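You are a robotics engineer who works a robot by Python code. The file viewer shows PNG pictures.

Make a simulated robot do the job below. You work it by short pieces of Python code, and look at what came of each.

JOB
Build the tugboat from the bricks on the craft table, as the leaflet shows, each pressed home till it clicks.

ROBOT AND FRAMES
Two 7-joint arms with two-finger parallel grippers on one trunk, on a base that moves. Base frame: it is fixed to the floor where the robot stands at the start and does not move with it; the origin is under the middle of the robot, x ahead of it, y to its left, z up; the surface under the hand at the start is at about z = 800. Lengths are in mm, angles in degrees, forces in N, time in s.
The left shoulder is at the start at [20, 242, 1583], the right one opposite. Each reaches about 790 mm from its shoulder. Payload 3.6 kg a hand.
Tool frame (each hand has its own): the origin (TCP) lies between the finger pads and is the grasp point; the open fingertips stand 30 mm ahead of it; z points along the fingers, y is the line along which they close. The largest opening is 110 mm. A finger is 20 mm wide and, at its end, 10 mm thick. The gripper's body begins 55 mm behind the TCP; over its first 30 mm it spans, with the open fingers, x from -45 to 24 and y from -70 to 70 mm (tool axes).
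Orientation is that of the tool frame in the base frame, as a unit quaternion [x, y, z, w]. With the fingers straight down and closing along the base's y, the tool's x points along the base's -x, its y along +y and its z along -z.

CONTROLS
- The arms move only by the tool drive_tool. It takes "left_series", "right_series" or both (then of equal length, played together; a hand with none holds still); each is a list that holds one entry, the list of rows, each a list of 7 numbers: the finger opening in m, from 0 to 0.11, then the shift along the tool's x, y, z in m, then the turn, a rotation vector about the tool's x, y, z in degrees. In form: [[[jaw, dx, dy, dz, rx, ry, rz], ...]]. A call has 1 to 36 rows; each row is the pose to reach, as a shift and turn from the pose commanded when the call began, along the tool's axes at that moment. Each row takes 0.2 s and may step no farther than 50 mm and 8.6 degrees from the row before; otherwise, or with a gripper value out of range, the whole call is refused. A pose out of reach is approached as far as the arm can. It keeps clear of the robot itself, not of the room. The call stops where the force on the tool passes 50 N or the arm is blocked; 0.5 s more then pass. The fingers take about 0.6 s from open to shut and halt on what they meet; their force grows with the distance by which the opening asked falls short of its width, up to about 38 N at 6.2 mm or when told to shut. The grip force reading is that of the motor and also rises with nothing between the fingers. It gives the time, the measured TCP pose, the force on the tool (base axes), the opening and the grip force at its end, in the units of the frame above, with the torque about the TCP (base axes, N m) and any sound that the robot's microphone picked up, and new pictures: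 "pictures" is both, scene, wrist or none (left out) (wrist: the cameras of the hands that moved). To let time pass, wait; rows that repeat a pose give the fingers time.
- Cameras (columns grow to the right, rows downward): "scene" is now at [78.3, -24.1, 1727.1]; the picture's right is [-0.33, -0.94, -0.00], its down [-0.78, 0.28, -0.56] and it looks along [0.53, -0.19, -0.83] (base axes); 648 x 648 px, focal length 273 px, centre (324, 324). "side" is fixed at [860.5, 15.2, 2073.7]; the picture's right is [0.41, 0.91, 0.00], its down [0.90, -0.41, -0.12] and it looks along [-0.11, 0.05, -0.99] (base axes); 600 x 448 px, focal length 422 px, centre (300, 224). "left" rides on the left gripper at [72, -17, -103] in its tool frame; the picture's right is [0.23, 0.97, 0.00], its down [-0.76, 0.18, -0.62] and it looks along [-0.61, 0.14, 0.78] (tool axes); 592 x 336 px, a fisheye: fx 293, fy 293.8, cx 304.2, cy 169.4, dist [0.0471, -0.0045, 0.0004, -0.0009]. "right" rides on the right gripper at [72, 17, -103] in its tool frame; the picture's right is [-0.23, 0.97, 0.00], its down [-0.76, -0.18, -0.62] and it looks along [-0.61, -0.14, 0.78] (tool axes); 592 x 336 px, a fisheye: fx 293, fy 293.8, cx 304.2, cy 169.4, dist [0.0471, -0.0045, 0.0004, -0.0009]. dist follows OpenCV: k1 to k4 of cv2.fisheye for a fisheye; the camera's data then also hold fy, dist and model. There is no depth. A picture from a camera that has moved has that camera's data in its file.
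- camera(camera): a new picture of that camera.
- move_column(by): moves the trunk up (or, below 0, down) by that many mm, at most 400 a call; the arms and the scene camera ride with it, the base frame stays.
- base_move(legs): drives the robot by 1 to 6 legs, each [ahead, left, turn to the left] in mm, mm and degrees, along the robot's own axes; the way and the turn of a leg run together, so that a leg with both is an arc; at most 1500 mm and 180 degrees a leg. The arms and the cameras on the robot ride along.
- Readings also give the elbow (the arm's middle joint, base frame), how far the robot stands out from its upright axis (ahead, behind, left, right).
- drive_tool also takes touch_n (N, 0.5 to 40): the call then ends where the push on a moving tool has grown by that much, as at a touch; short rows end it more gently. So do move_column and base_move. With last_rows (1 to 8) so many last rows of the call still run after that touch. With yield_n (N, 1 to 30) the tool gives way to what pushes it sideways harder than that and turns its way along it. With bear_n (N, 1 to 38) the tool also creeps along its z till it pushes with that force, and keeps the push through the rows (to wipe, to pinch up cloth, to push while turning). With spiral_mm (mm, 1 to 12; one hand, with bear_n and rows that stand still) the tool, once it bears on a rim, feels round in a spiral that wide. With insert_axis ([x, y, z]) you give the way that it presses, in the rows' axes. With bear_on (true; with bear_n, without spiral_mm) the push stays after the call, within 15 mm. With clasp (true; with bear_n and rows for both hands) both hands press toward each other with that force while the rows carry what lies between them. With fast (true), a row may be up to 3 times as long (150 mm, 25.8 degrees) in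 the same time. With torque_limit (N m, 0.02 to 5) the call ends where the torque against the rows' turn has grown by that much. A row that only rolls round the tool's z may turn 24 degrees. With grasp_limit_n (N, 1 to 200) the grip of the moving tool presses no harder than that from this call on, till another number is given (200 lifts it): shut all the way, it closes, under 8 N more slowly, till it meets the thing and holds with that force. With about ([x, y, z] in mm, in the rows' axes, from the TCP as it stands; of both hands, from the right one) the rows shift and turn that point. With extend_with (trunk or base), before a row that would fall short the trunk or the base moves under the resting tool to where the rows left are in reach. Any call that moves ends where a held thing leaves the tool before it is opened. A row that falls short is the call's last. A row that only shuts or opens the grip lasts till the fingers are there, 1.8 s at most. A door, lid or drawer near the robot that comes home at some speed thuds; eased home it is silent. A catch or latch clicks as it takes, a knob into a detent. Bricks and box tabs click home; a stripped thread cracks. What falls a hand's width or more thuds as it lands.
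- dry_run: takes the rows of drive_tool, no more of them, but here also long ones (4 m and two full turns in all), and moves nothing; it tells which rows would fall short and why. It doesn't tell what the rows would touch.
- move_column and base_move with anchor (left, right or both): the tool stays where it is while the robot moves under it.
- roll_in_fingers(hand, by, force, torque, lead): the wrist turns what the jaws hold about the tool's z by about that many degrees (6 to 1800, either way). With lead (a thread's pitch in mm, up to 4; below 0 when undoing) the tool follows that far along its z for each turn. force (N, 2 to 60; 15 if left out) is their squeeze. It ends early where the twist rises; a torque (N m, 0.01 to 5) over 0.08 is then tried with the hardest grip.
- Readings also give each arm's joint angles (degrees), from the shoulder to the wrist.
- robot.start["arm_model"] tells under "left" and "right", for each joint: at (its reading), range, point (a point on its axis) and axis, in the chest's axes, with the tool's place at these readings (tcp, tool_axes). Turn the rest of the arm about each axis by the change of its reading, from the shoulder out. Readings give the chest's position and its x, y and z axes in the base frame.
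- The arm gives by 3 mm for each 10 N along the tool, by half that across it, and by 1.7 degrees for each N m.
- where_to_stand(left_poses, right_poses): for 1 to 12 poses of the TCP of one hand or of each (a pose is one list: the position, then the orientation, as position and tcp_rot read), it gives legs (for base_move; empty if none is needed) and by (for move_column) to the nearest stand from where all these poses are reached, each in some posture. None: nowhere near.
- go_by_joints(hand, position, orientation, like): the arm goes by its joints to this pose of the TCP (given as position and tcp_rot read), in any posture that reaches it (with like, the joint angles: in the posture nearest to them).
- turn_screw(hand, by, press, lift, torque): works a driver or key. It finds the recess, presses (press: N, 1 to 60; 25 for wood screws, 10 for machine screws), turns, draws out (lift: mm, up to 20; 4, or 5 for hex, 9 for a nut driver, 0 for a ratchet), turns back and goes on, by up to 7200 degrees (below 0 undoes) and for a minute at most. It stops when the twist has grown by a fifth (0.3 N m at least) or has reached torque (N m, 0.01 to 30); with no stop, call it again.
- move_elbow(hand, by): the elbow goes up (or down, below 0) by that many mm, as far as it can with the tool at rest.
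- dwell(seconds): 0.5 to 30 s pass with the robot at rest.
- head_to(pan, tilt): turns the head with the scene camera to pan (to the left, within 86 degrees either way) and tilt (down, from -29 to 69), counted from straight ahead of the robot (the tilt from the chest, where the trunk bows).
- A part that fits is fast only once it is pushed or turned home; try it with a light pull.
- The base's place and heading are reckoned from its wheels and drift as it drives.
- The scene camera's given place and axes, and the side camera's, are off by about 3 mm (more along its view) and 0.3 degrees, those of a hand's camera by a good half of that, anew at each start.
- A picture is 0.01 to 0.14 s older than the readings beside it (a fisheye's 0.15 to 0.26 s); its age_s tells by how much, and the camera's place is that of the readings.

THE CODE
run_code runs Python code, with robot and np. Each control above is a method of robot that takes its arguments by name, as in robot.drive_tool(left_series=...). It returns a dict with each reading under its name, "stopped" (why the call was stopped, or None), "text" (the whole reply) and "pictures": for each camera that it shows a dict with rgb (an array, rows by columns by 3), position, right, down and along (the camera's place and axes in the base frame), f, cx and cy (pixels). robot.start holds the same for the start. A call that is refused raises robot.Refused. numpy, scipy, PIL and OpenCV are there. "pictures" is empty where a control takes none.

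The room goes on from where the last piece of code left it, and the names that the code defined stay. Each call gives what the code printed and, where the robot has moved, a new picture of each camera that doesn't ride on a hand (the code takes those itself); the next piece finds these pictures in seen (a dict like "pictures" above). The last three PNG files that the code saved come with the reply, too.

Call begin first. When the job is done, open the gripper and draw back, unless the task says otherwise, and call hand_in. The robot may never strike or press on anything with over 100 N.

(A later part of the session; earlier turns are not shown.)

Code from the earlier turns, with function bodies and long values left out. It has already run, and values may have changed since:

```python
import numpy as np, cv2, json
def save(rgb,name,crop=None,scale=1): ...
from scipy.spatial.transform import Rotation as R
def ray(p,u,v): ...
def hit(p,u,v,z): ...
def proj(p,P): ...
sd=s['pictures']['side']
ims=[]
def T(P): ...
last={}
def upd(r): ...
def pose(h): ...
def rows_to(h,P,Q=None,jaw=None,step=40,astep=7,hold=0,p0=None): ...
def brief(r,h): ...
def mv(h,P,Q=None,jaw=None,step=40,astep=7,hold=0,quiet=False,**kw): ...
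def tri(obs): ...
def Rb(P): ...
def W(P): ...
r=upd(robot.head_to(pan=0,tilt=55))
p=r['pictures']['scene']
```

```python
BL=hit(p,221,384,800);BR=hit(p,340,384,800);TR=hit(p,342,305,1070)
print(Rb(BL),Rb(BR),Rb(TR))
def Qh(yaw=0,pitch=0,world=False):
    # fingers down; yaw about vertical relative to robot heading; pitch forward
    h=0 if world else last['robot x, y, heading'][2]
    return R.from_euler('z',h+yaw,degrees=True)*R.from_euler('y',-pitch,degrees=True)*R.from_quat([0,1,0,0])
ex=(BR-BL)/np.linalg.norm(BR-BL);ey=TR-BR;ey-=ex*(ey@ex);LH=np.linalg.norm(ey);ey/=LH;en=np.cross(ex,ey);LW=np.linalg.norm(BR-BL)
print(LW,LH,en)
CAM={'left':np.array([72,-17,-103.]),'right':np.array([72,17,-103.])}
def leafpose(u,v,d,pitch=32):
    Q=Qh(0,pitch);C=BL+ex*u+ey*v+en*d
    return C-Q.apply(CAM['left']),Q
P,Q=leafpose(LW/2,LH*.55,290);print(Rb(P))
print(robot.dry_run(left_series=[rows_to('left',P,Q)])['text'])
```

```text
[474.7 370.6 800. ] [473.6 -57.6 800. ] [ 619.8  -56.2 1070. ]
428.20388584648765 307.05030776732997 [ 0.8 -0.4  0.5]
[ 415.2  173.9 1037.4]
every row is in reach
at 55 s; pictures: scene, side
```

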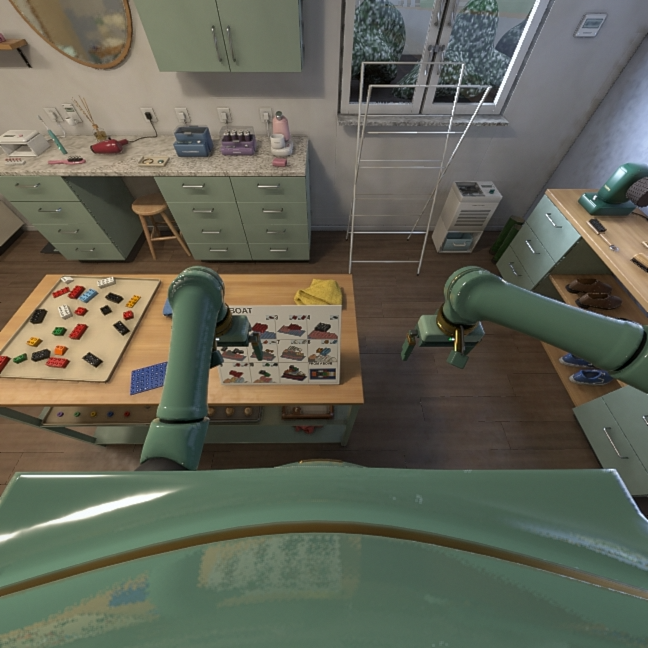

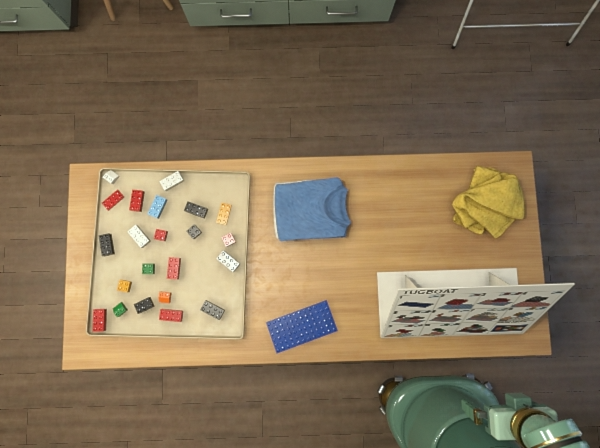

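```python
def rect(p,o,ax,ay,u0,u1,v0,v1,sc,interp=cv2.INTER_CUBIC):
    us=np.arange(u0,u1,1/sc);vs=np.arange(v1,v0,-1/sc)
    U,V=np.meshgrid(us,vs);P=o+U[...,None]*ax+V[...,None]*ay
    uv=proj(p,P.reshape(-1,3)).reshape(*U.shape,2).astype(np.float32)-0.5*HALF
    return cv2.remap(np.asarray(p['rgb']).astype(np.uint8),uv[...,0],uv[...,1],interp)
HALF=0
def cam(h): return robot.camera(camera=h)['pictures'][h]
r=mv('left',P,Q,hold=2);print(last['left_joint angles'],Rb(last['left_elbow']))
p=cam('left');save(p['rgb'],'a.png',scale=2)
save(rect(p,BL,ex,ey,-20,LW+20,-20,LH+20,3),'b.png')
```

```text
left pos [1384.5  268.5 1037.1] F [0.0, 1.0, 0.0] T [0.01, 0.0, 0.02] w 110.0 g 0.0 stop None {}
[4.5, 14.9, -33.5, 83.3, 11.6, -61.8, 56.0] [  72.5  307.3 1279.6]
at 56 s; pictures: scene, side, a.png, b.png
```

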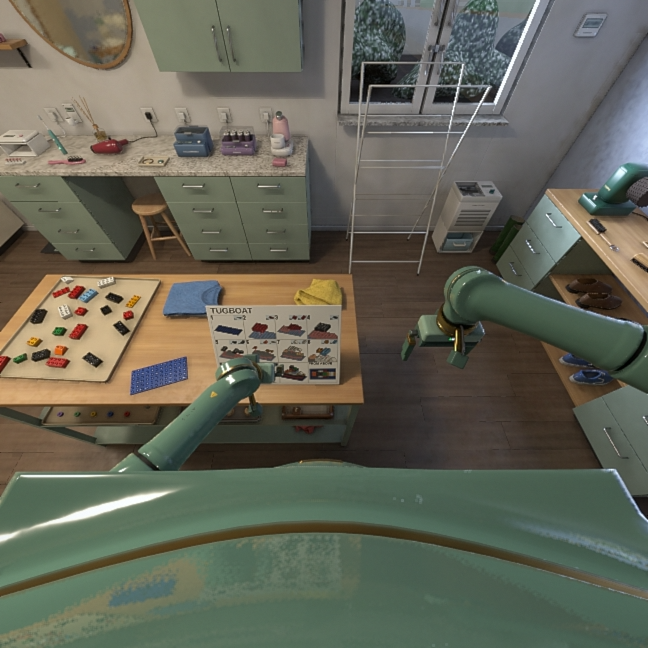

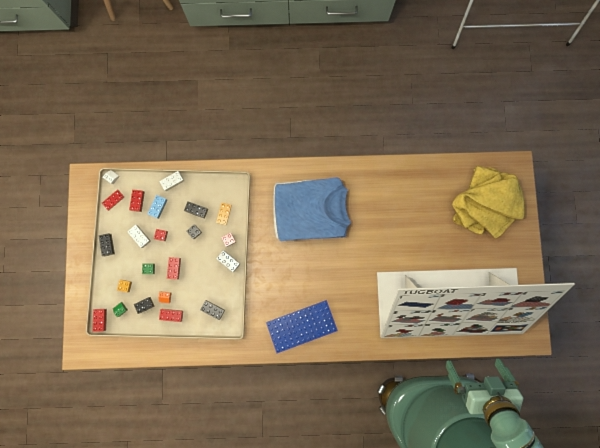

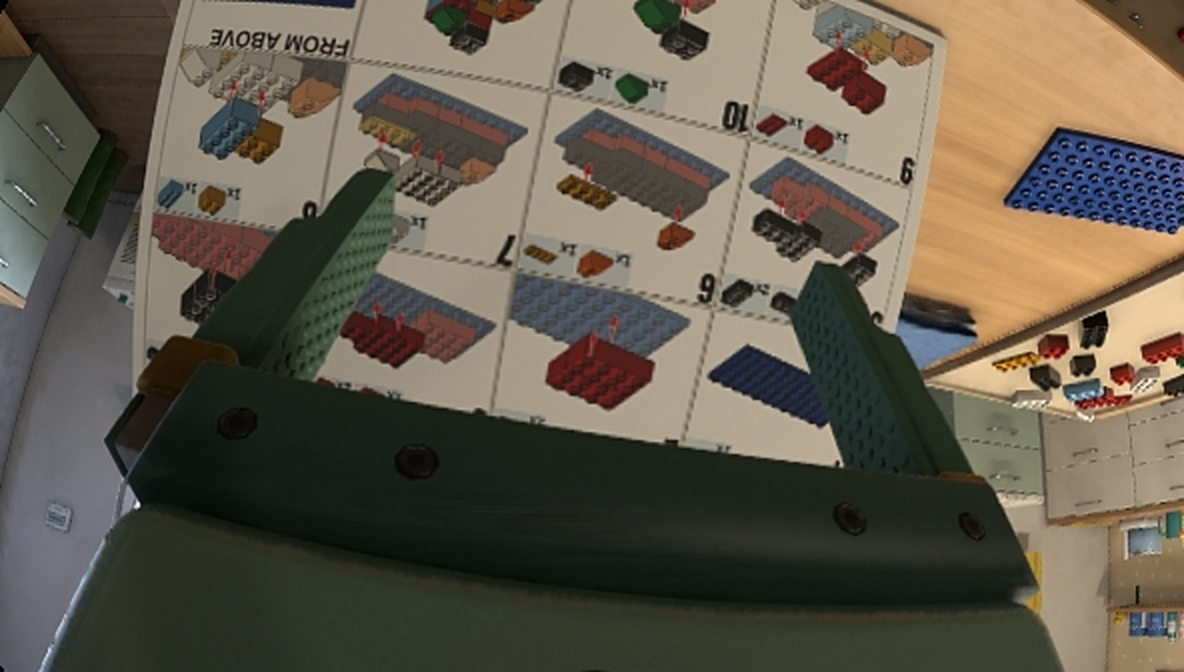

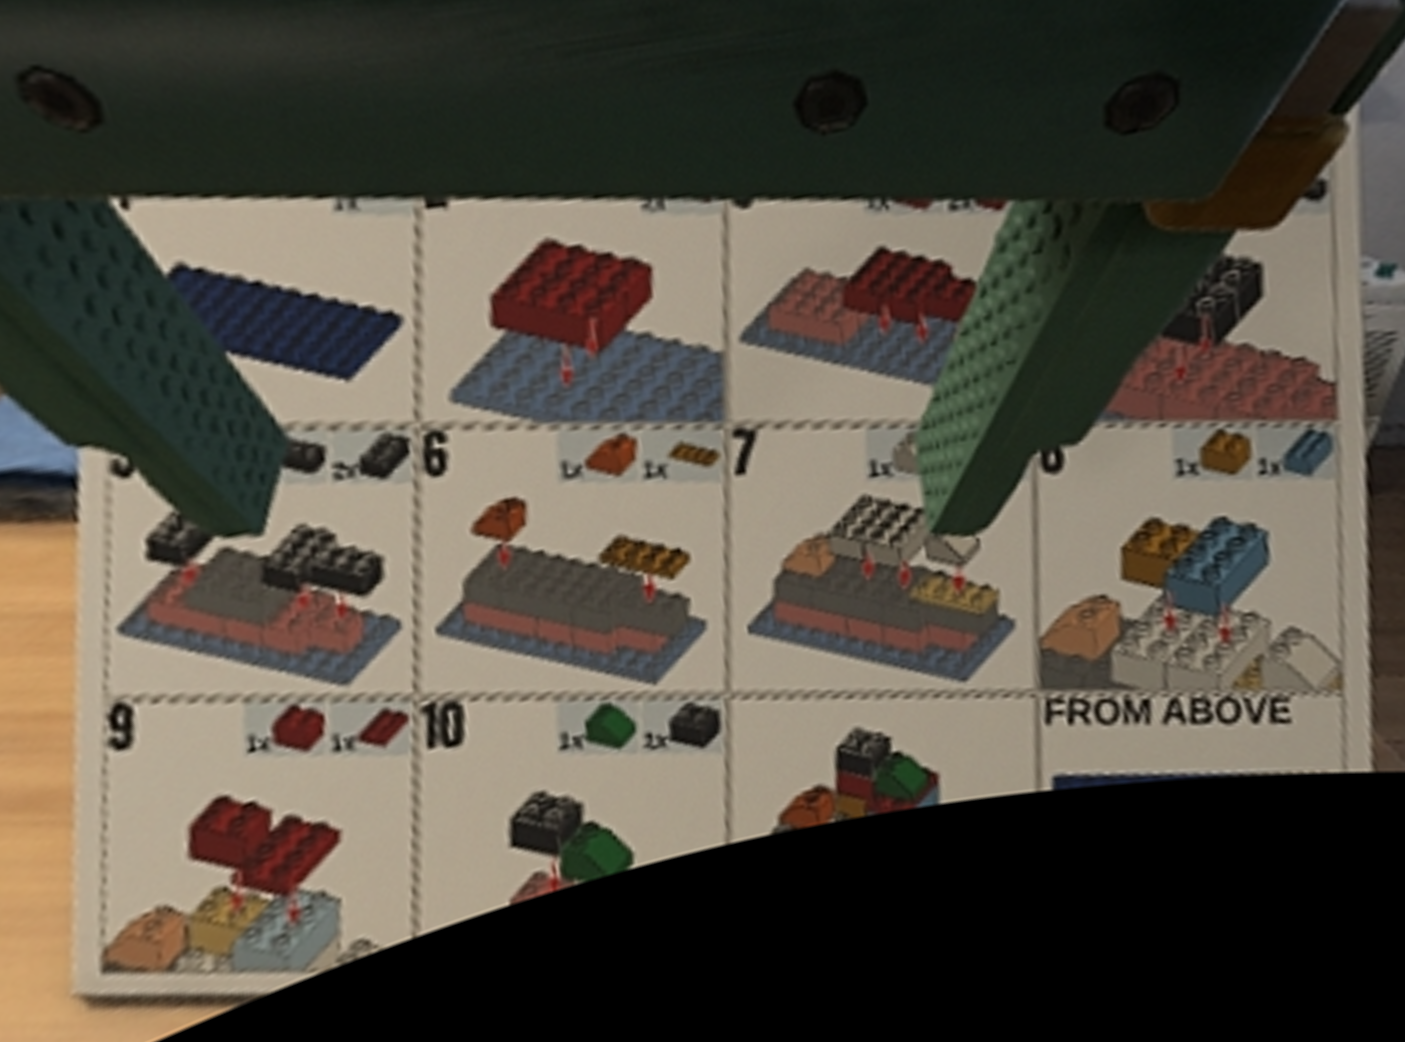

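```python
US=[67,170,273,376];VS=[230,140,50]
panels={};ppics={}
order=[(0,1),(0,0),(0,2),(0,3),(1,3),(1,2),(1,1),(1,0),(2,0),(2,1),(2,2),(2,3)]
for i,j in order:
    P,Q=leafpose(US[j],VS[i],185,38)
    rows=rows_to('left',P,Q)
    t=robot.dry_run(left_series=[rows])['text']
    if 'every row' not in t: print(i,j,t);continue
    r=mv('left',P,Q,hold=2,quiet=True,step=30)
    if r['stopped']: print(r['text']);break
    ps=[cam('left') for _ in range(4)]
    p=dict(ps[-1]);p['rgb']=np.mean([q['rgb'] for q in ps[1:]],0)
    ppics[i,j]=p
    panels[i,j]=rect(p,BL,ex,ey,US[j]-56,US[j]+56,VS[i]-50,VS[i]+50,7)
def gam(a,g=0.7,k=1.25): return (255*np.clip(a/255*k,0,1)**g).astype(np.uint8)
for i in range(3):
    a=np.vstack([np.hstack([panels[i,0],panels[i,1]]),np.hstack([panels[i,2],panels[i,3]])])
    save(gam(a),f'row{i}.png')
```

```text
1 3 left hand would fall short: row 1, 2, 3 (row 1: the arm would meet the robot's body; short by 18.0 mm and 0.0 degrees; the last pose is in reach with the trunk moved by -100.0 mm; with extend_with the robot looks for a place from which the rows are in reach)
2 0 left hand would fall short: row 2, 3 (row 2: the arm is stretched; short by 20.0 mm and 0.0 degrees; the last pose is in reach with the trunk moved by -100.0 mm; with extend_with the robot looks for a place from which the rows are in reach)
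2 1 left hand would fall short: row 3, 4 (row 3: the arm is stretched; short by 22.0 mm and 0.0 degrees; the last pose is in reach with the trunk moved by -100.0 mm; with extend_with the robot looks for a place from which the rows are in reach)
2 2 left hand would fall short: row 4, 5, 6 (row 4: the arm is stretched; short by 19.0 mm and 0.0 degrees; the last pose is in reach with the trunk moved by -100.0 mm; with extend_with the robot looks for a place from which the rows are in reach)
2 3 left hand would fall short: row 5, 6, 7, 8, 9 (row 5: the arm is stretched; short by 23.0 mm and 0.0 degrees; the last pose is in reach with the trunk moved by -150.0 mm; with extend_with the robot looks for a place from which the rows are in reach)
Traceback (most recent call last):
  File "code11", line 18, in <module>
    a=np.vstack([np.hstack([panels[i,0],panels[i,1]]),np.hstack([panels[i,2],panels[i,3]])])
                                                                             ~~~~~~^^^^^
KeyError: (1, 3)
at 68 s; pictures: scene, side, row0.png
```

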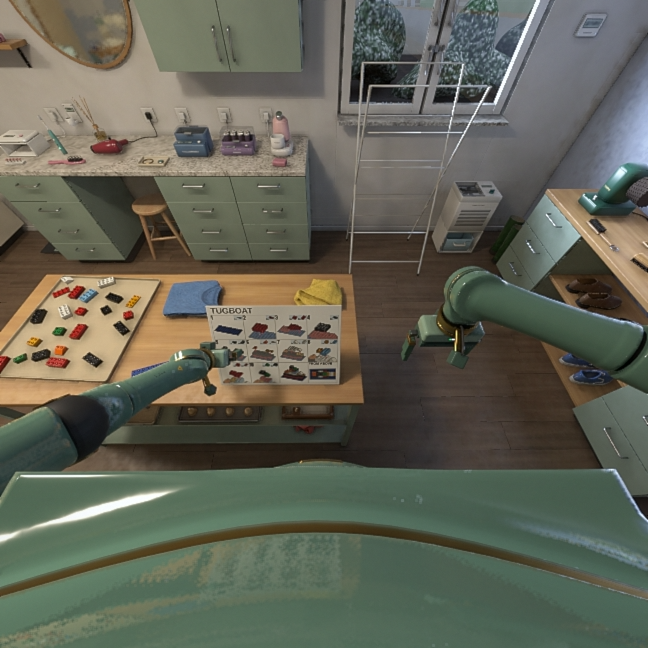

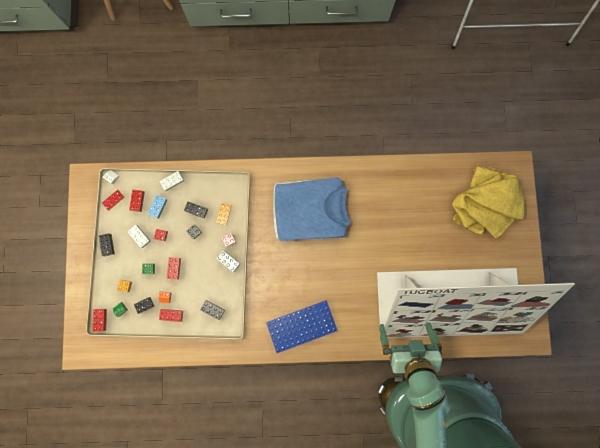

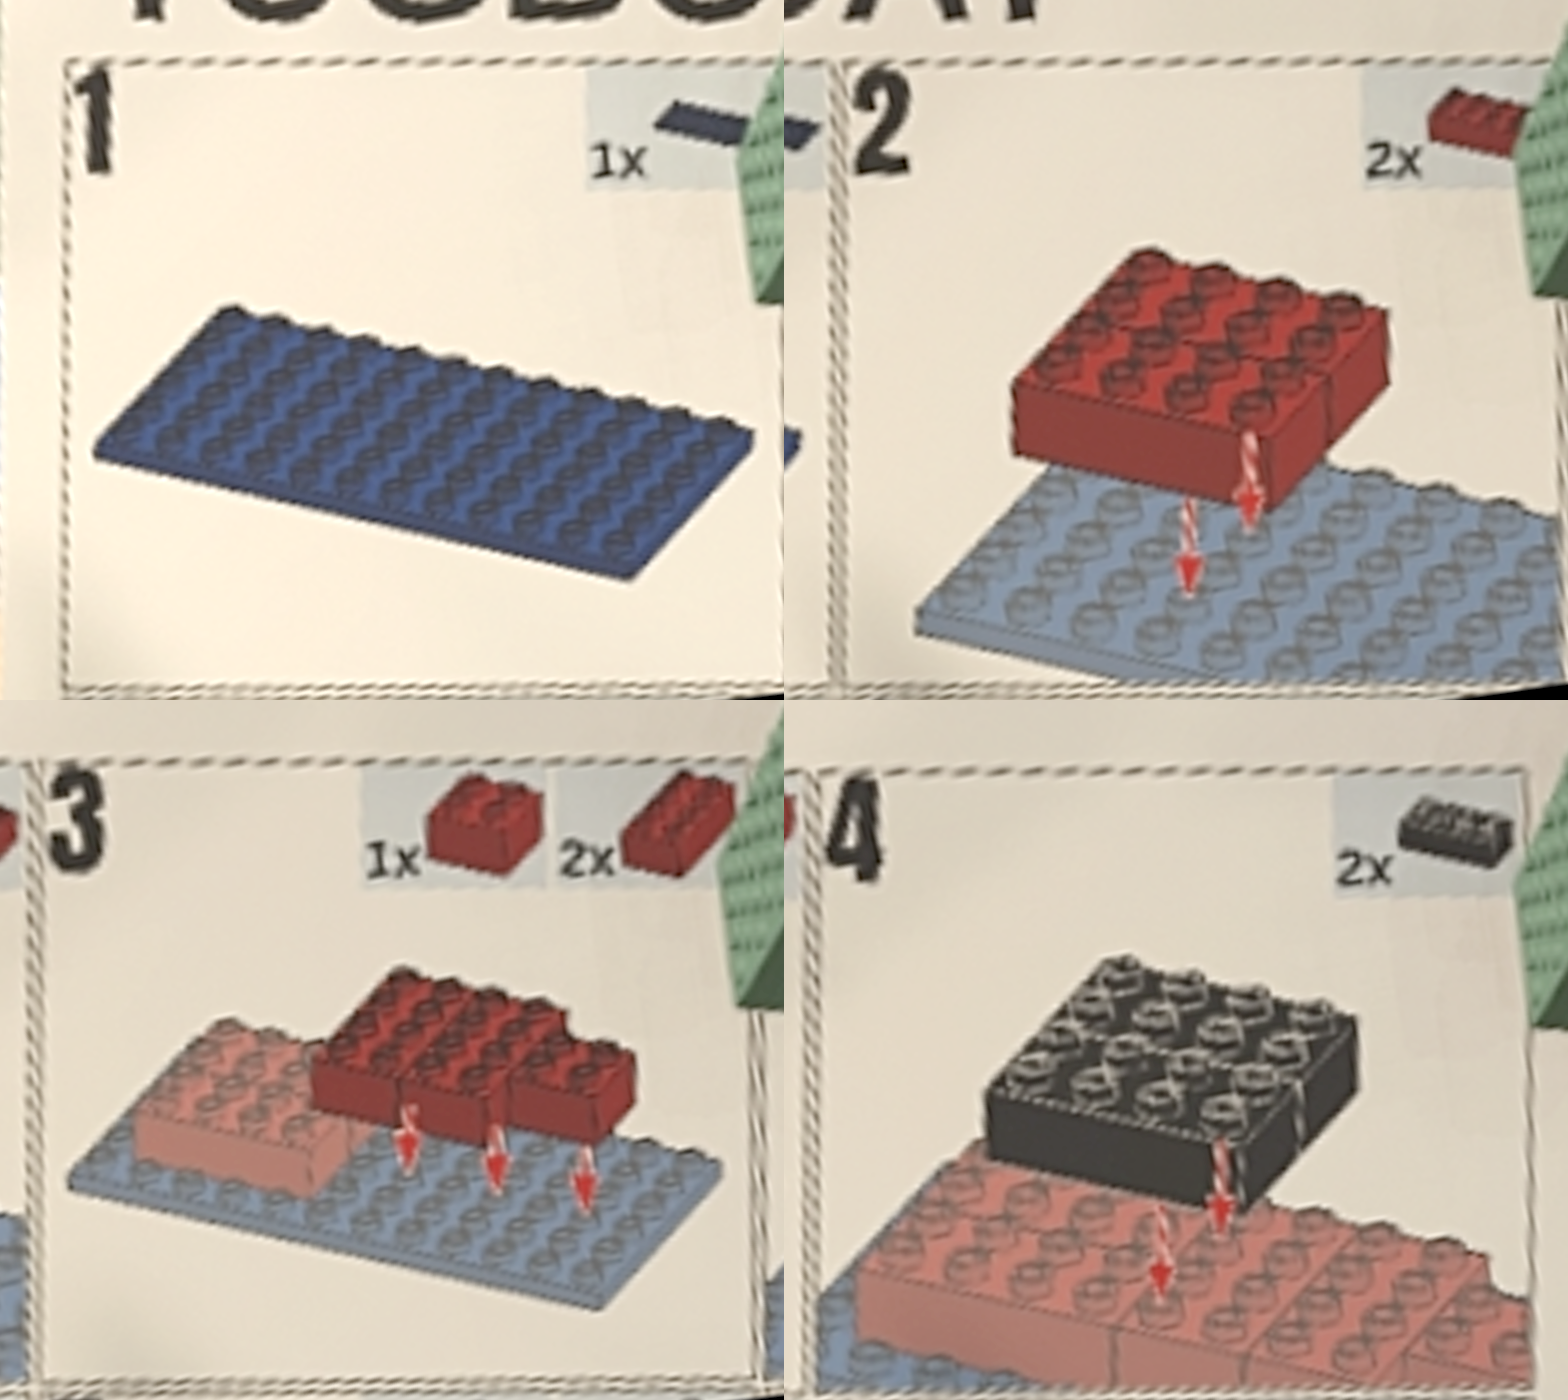

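```python
r=upd(robot.move_column(by=-160,anchor='left'));print(r['stopped'],r['chest position'],r['chest axes'],Rb(r['left_position']),Rb(r['right_position']))
for i,j in [(2,0),(2,1),(2,2),(2,3),(1,3)]:
    P,Q=leafpose(US[j]+6,VS[i],185,38)
    rows=rows_to('left',P,Q)
    t=robot.dry_run(left_series=[rows])['text']
    if 'every row' not in t: print(i,j,t);continue
    r=mv('left',P,Q,hold=2,quiet=True,step=30)
    if r['stopped']: print(r['text']);break
    ps=[cam('left') for _ in range(4)]
    p=dict(ps[-1]);p['rgb']=np.mean([q['rgb'] for q in ps[1:]],0)
    ppics[i,j]=p
    panels[i,j]=rect(p,BL,ex,ey,US[j]-56,US[j]+56,VS[i]-50,VS[i]+50,7)
for i in (1,2):
    a=np.vstack([np.hstack([panels[i,0],panels[i,1]]),np.hstack([panels[i,2],panels[i,3]])])
    save(gam(a,0.8,1.15),f'row{i}.png')
```

```text
None [1823.5, 235.9, 1425.8] [[-0.8891, 0.4573, -0.0174], [-0.4574, -0.8893, 0.0], [-0.0155, 0.0079, 0.9998]] [498.6 321.2 975.3] [ 381.2 -248.8 1041.2]
at 78 s; pictures: scene, side, row1.png, row2.png
```

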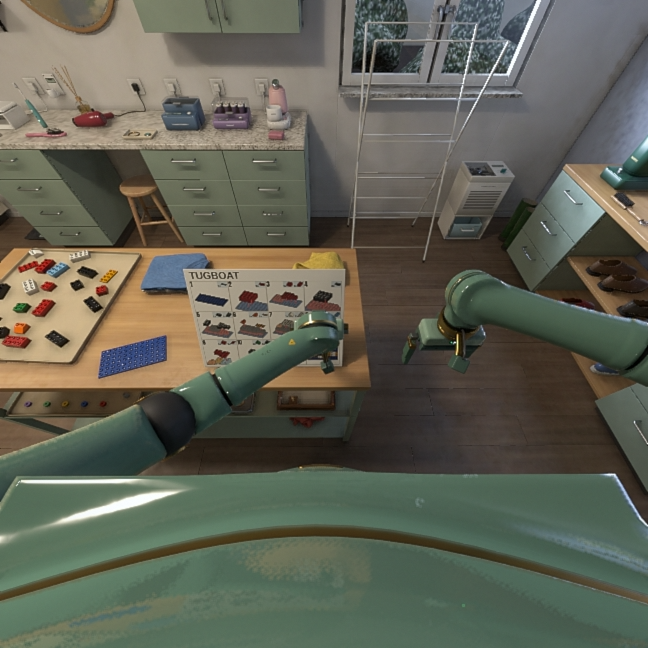

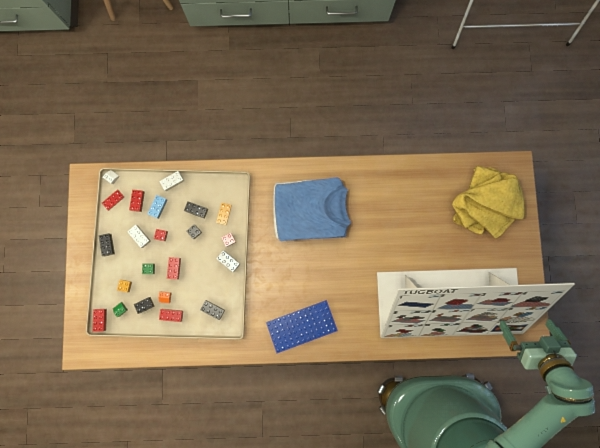

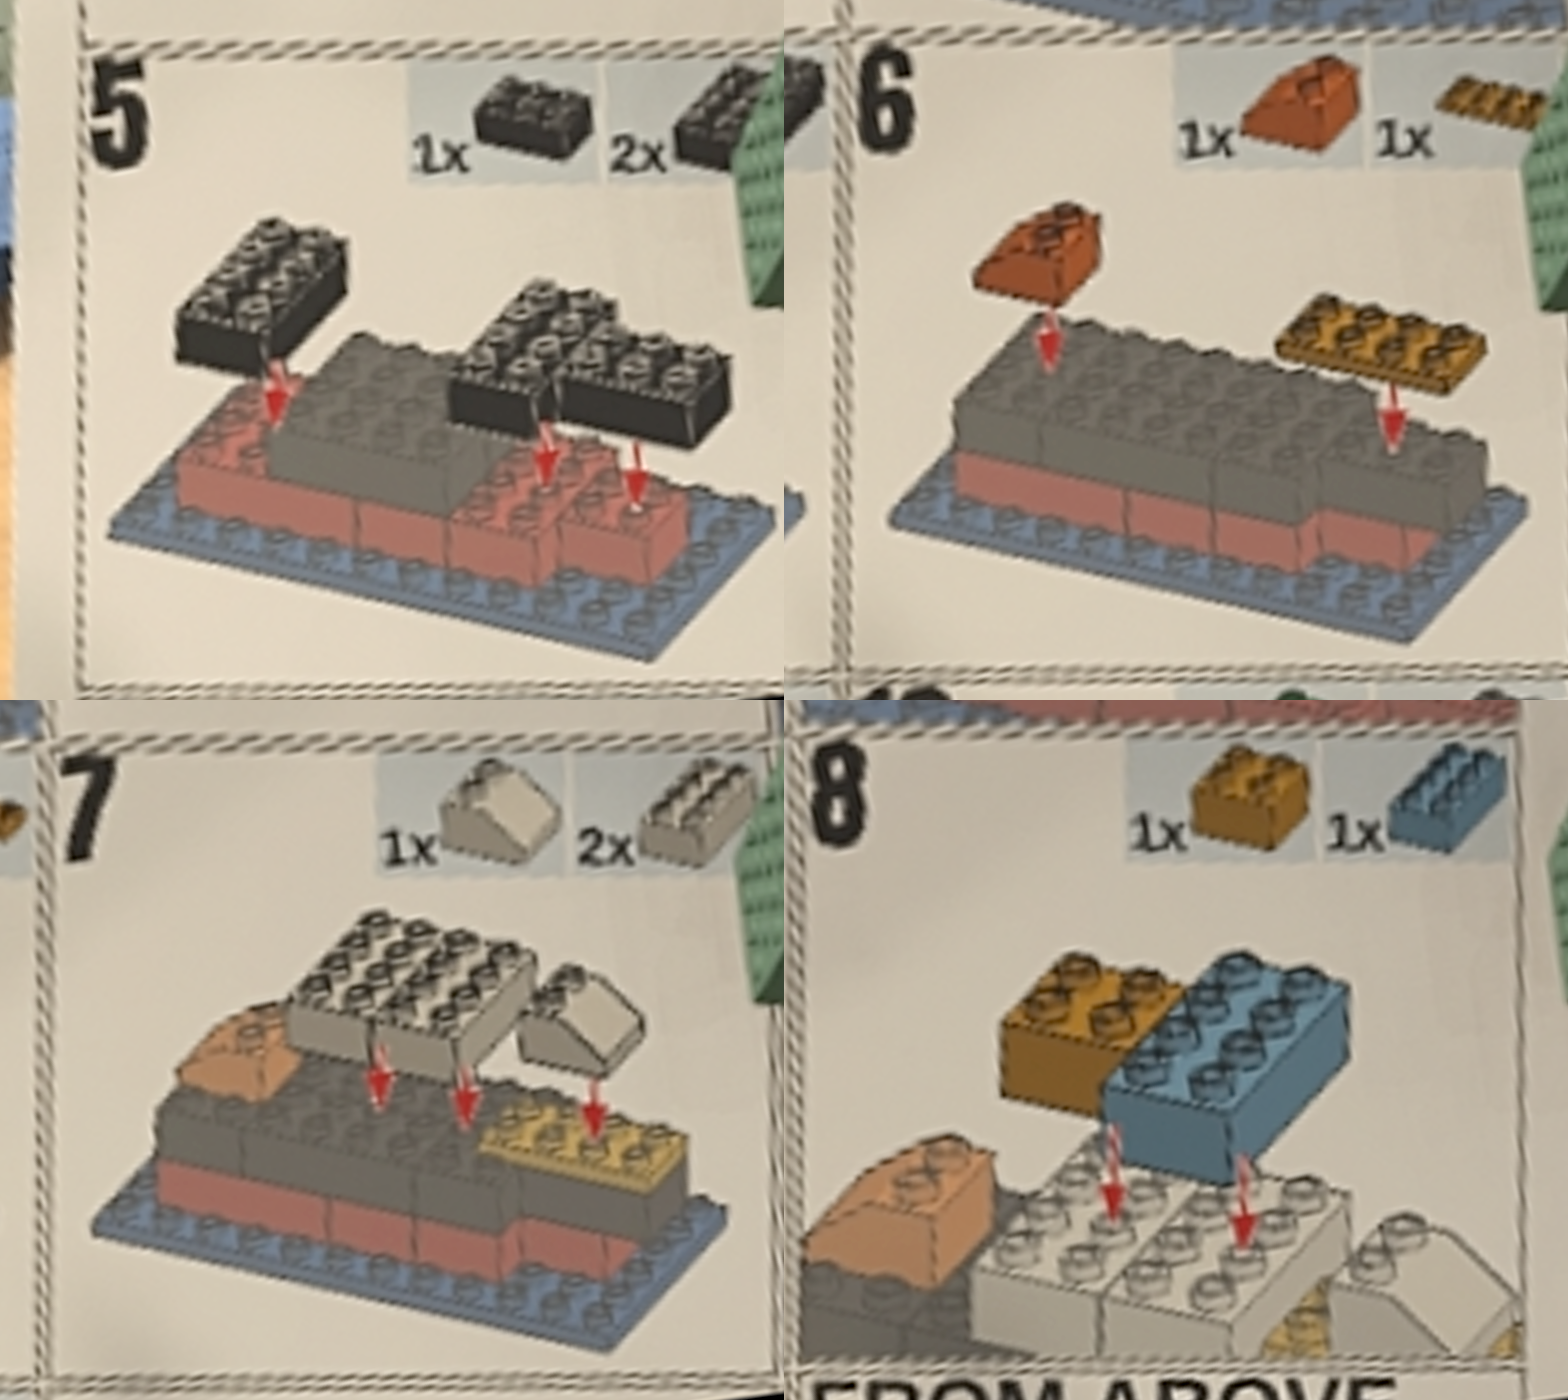

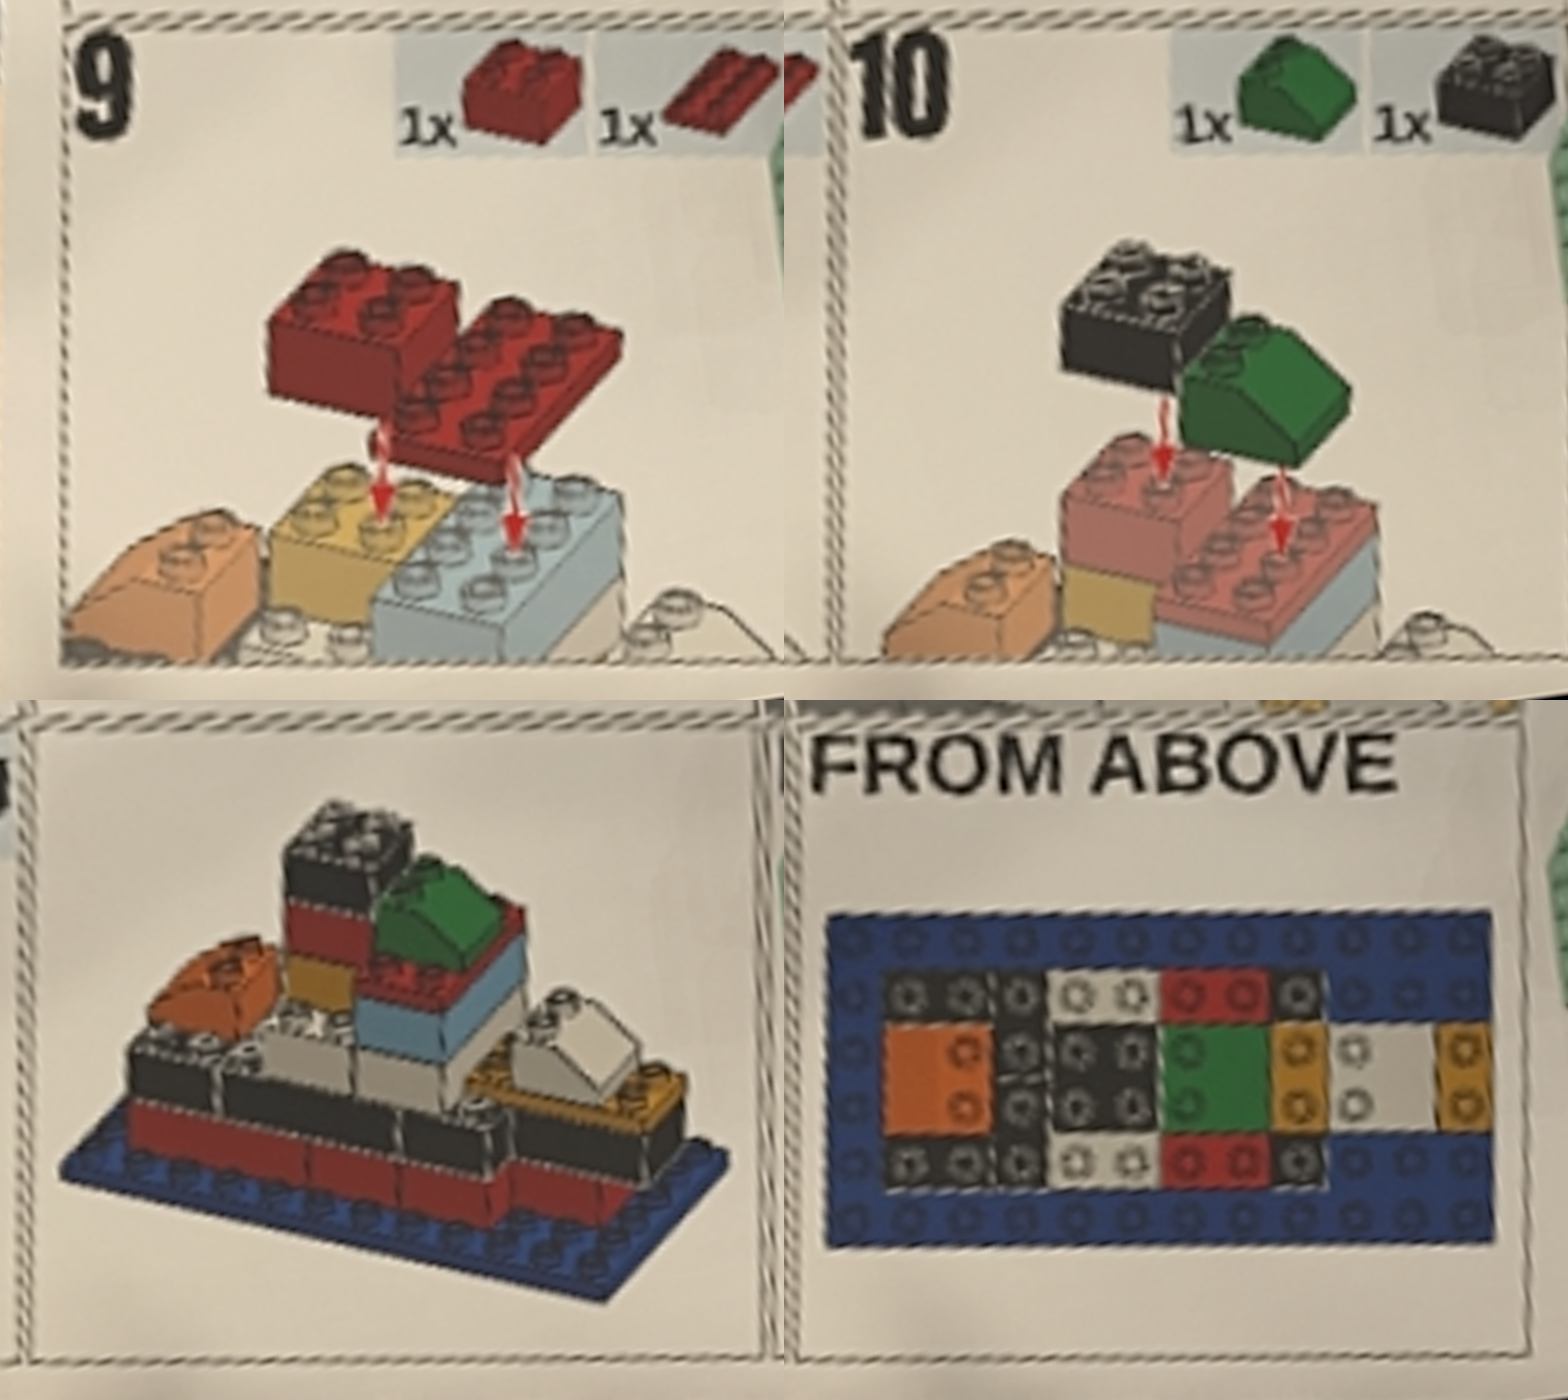

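```python
r=mv('left',W([380,150,1060]),Qh(0,20))
r=upd(robot.move_column(by=120));print(r['stopped'],Rb(r['left_position']),Rb(r['right_position']))
r=mv('left',W([380,200,1170]),Qh(0,0))
r=upd(robot.base_move(legs=[[20,850,0]]));print(r['stopped'],last['robot x, y, heading'],last['stands out'])
p=r['pictures']['scene']
```

```text
left pos [1425.8  275.2 1060.5] F [-0.8, -0.3, -0.2] T [-0.01, -0.01, -0.02] w 110.0 g 0.0 stop None {}
None [ 379.8  150.7 1178.5] [ 380.6 -248.5 1160.5]
left pos [1403.8  229.6 1170.2] F [-0.6, 1.6, 0.4] T [0.01, -0.02, 0.0] w 110.0 g 0.1 stop None {}
None [1419.5, -524.0, 152.3] [433.0, 323.0, 482.0, 538.0]
at 89 s; pictures: scene, side
```

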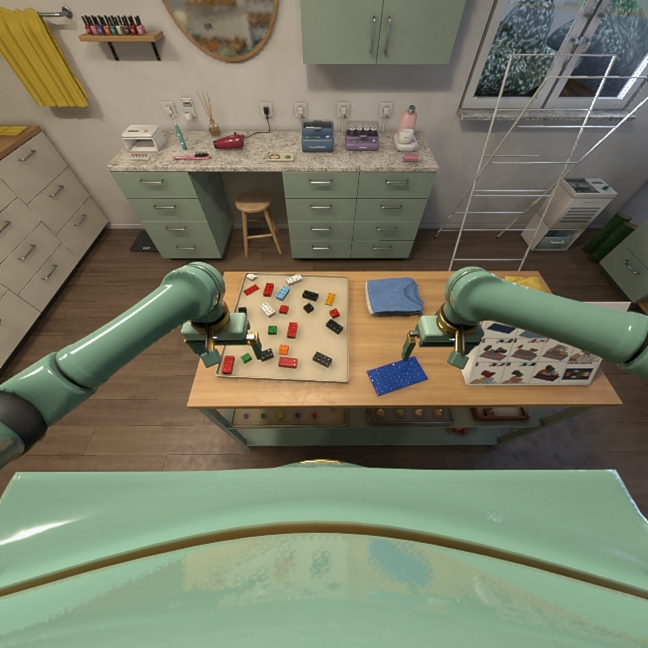

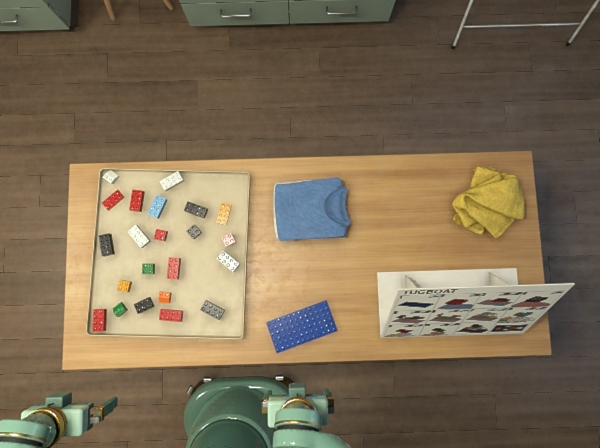

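```python
for n,(u,v,z) in dict(c4=(187,405,800),c3=(622,404,800),t1=(216,377,810),t2=(348,382,810),t3=(347,277,810),t4=(245,273,810),plate=(397,376,806),leaf=(472,385,800),wslope=(251,277,815),w=(294,279,815)).items(): print(n,Rb(hit(p,u,v,z)))
def pz(P,yaw=0,pitch=0): return [float(x) for x in list(W(P))+list(Qh(yaw,pitch).as_quat())]
for ps in ([[920,330,835]],[[920,130,835],[470,-270,835]],[[800,300,835],[470,-270,835]],[[700,300,835],[470,-270,835]],[[470,-270,835],[470,-270,950]]):
    r=robot.where_to_stand(left_poses=[pz(P) for P in ps]);print(ps,r['text'])
print(last['chest position'],last['trunk travel left (down, up)'])
```

```text
c4 [383.3 450.3 800. ]
c3 [ 385.1 -982.5  800. ]
t1 [477.8 373.  810. ]
t2 [458.9 -82.7 810. ]
t3 [ 957.3 -103.8  810. ]
t4 [983.1 356.1 810. ]
plate [ 482.6 -254.8  806. ]
leaf [ 451.7 -509.   800. ]
wslope [953.  323.3 815. ]
w [940.4 131.4 815. ]
[[920, 330, 835]] legs: [[450.0, 750.0, 0.0], [0.0, 0.0, -60.0]]
by: -500.0
[[920, 130, 835], [470, -270, 835]] legs: [[75.0, 75.0, 0.0], [0.0, 0.0, -60.0]]
by: -600.0
[[800, 300, 835], [470, -270, 835]] legs: [[75.0, 0.0, 0.0], [0.0, 0.0, -30.0]]
by: -600.0
[[700, 300, 835], [470, -270, 835]] legs: [[75.0, -75.0, 0.0], [0.0, 0.0, -15.0]]
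by: -500.0
[[470, -270, 835], [470, -270, 950]] legs: [[75.0, -150.0, 0.0]]
by: -400.0
[1417.0, -522.3, 1543.6] [-657.0, 107.0]
at 89 s; pictures: scene, side
```

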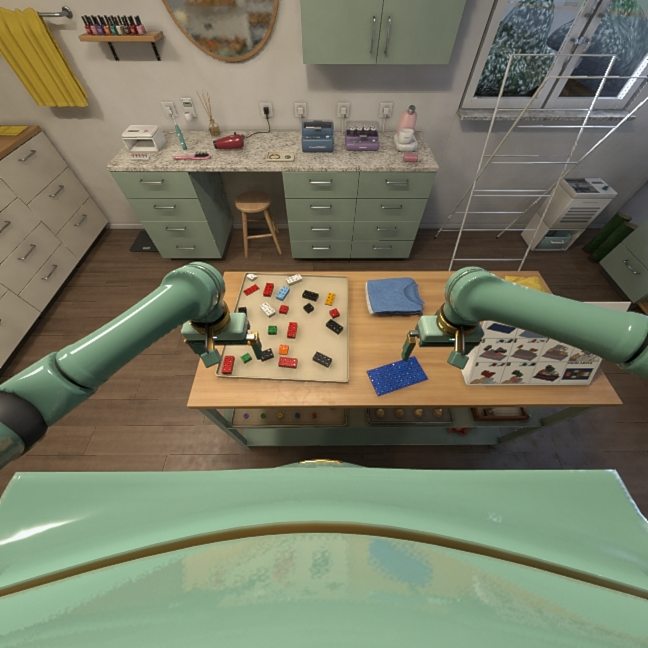

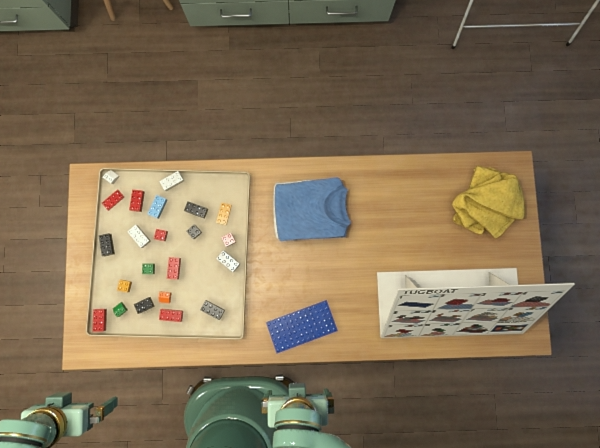

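```python
def st():
    print('base',last['robot x, y, heading'],'out',last['stands out'],'chest',Rb(last['chest position']),'bow',np.degrees(np.arcsin(-last['chest axes'][0][2])).round(1),'trav',last['trunk travel left (down, up)'])
    for h in('left','right'): print(' ',h,Rb(last[h+'_position']),'elb',Rb(last[h+'_elbow']),last[h+'_joint angles'])
r=mv('left',W([400,220,1000]),Qh(0,0));r=mv('right',W([330,-300,1020]),Qh(0,0));st()
for by in(-200,-150):
    r=upd(robot.move_column(by=by,anchor='both'));print(r['stopped']);st()
```

```text
left pos [ 965.1 -532.2  999.1] F [0.3, 1.1, 0.0] T [0.03, 0.0, 0.01] w 110.0 g 0.0 stop None {}
right pos [1268.4 -106.1 1019.1] F [-0.7, 0.2, -0.1] T [0.04, 0.01, 0.03] w 109.9 g 0.0 stop None {}
base [1419.6, -523.9, 152.3] out [456.0, 323.0, 433.0, 538.0] chest [   3.5   -0.3 1542.9] bow 0.2 trav [-657.0, 107.0]
  left [399.5 219.  999.6] elb [ 161.7  354.6 1287.6] [24.9, 25.0, -49.2, 72.9, 62.2, -89.3, 59.5]
  right [ 328.1 -299.6 1019.1] elb [ 149.8 -465.  1365.2] [34.3, 51.1, -78.0, 92.8, 71.3, -71.5, 68.0]
None
base [1419.6, -523.9, 152.3] out [452.0, 323.0, 498.0, 592.0] chest [  17.7   -1.1 1343.7] bow 2.5 trav [-457.0, 307.0]
  left [399.6 218.1 999.1] elb [ 200.   419.2 1141.3] [36.9, 38.9, -46.9, 109.7, 98.1, -129.0, 96.1]
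  right [ 327.9 -300.6 1020.5] elb [ 147.7 -521.4 1263.5] [53.0, 69.0, -72.6, 126.0, 97.5, -98.6, 86.7]
None
base [1419.6, -523.9, 152.3] out [457.0, 323.0, 537.0, 607.0] chest [  53.    -0.4 1194.1] bow 8.1 trav [-307.0, 457.0]
  left [399.3 218.3 999.5] elb [ 271.9  462.  1100.5] [69.8, 49.6, -56.8, 125.4, 134.9, -140.0, 122.8]
  right [ 328.2 -300.6 1021. ] elb [ 169.9 -539.7 1169.8] [78.3, 76.5, -63.7, 139.3, 133.9, -121.2, 103.4]
at 98 s; pictures: scene, side
```

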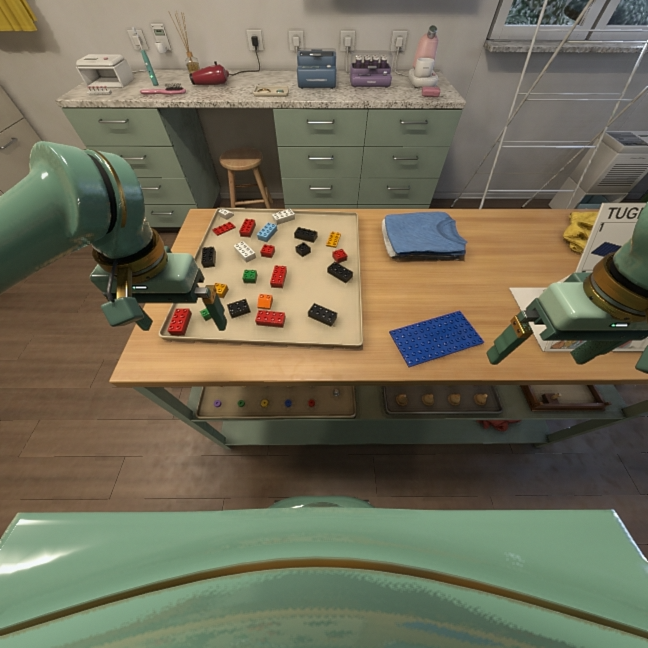

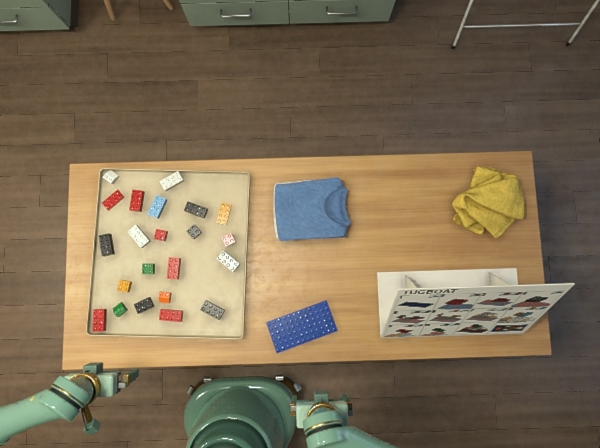

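```python
# table-fixed working frame G: x into the table, y to the left, origin = present robot centre
Gx,Gy,Gh=last['robot x, y, heading']
def G2W(P):
    h=np.radians(Gh);return np.array([Gx+P[0]*np.cos(h)-P[1]*np.sin(h),Gy+P[0]*np.sin(h)+P[1]*np.cos(h)]+list(P[2:]))
def W2G(P):
    h=np.radians(Gh);d=np.array(P[:2])-[Gx,Gy];return np.array([d[0]*np.cos(h)+d[1]*np.sin(h),-d[0]*np.sin(h)+d[1]*np.cos(h)]+list(P[2:]))
def QG(yaw,pitch=0): return Qh(Gh+yaw,pitch,world=True)
r=upd(robot.base_move(legs=[[0,0,-45]]));print(r['stopped']);st()
print(W2G(last['robot x, y, heading'][:2]))
P=G2W([483,-255,930]);Q=QG(-68)
print(robot.dry_run(left_series=[rows_to('left',P,Q)])['text'])
r=mv('left',P,Q,hold=2);st();print(r['text'])
p=cam('left');save(p['rgb'],'a.png',scale=2)
print({k:v for k,v in p.items() if k!='rgb'})
```

```text
None
base [1414.2, -524.3, 108.3] out [457.0, 306.0, 537.0, 606.0] chest [  51.3   -4.8 1194.5] bow 8.1 trav [-307.0, 456.0]
  left [399.4 212.  999.2] elb [ 275.   457.3 1101. ] [69.7, 49.5, -56.8, 125.4, 134.8, -140.0, 122.7]
  right [ 326.2 -306.5 1020.6] elb [ 165.6 -545.5 1171. ] [78.2, 76.5, -63.8, 139.3, 133.7, -121.1, 103.4]
[4.6 2.9]
every row is in reach
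left pos [1109.5  -74.3  928.8] F [0.0, 0.1, 1.2] T [0.02, -0.01, -0.03] w 110.0 g 0.1 stop None {}
base [1414.2, -524.3, 108.3] out [578.0, 306.0, 428.0, 607.0] chest [  51.5   -5.2 1194.2] bow 8.2 trav [-307.0, 456.0]
  left [522.9 148.  928.8] elb [ 325.   345.3 1045.9] [64.8, 24.7, -53.4, 90.0, 111.7, -139.1, 79.7]
  right [ 326.7 -306.6 1020.5] elb [ 169.  -544.5 1168.6] [78.3, 76.5, -63.8, 139.3, 133.8, -121.2, 103.5]
clock: 102.4
left_position: [1109.5, -74.3, 928.8]
left_tcp_rot: [-0.672, 0.74, -0.001, -0.002]
left_contact_force: [0.0, 0.1, 1.2]
left_mean force: [-0.4, 0.54, -0.21]
left_torque: [0.02, -0.01, -0.03]
left_gripper_width: 110.0
left_gripper_force: 0.1
left_joint angles: [64.8, 24.7, -53.4, 90.0, 111.7, -139.1, 79.7]
left_elbow: [984.3, -324.2, 1045.9]
right_position: [1602.7, -117.9, 1020.5]
right_tcp_rot: [0.81, -0.587, 0.0, 0.0]
right_contact_force: [-0.2, -0.5, -0.1]
right_mean force: [0.07, -0.12, 0.1]
right_torque: [-0.03, 0.03, -0.01]
right_gripper_width: 109.9
right_gripper_force: 0.0
right_joint angles: [78.3, 76.5, -63.8, 139.3, 133.8, -121.2, 103.5]
right_elbow: [1878.1, -192.9, 1168.6]
left joints allow a turn about the tool's z of: [260.0, -100.0]
trunk travel left (down, up): [-307.0, 456.0]
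robot x, y, heading: [1414.2, -524.3, 108.3]
stands out: [578.0, 306.0, 428.0, 607.0]
chest position: [1403.0, -473.8, 1194.2]
chest axes: [[-0.3082, 0.9407, -0.1419], [-0.9503, -0.3114, 0.0002], [-0.044, 0.1349, 0.9899]]
head pan, tilt: [-0.1, 55.0]
{'position': array([1120.2, -147. , 1031.4]), 'right': array([-1. , -0.1,  0. ]), 'down': array([-0.1,  0.8,  0.6]), 'along': array([-0.1,  0.6, -0.8]), 'f': 293.0, 'cx': 304.2, 'cy': 169.4, 'fy': 293.8, 'dist': array([ 0., -0.,  0., -0.]), 'model': 'fisheye', 'age_s': 0.182}
at 102 s; pictures: scene, side, a.png
```

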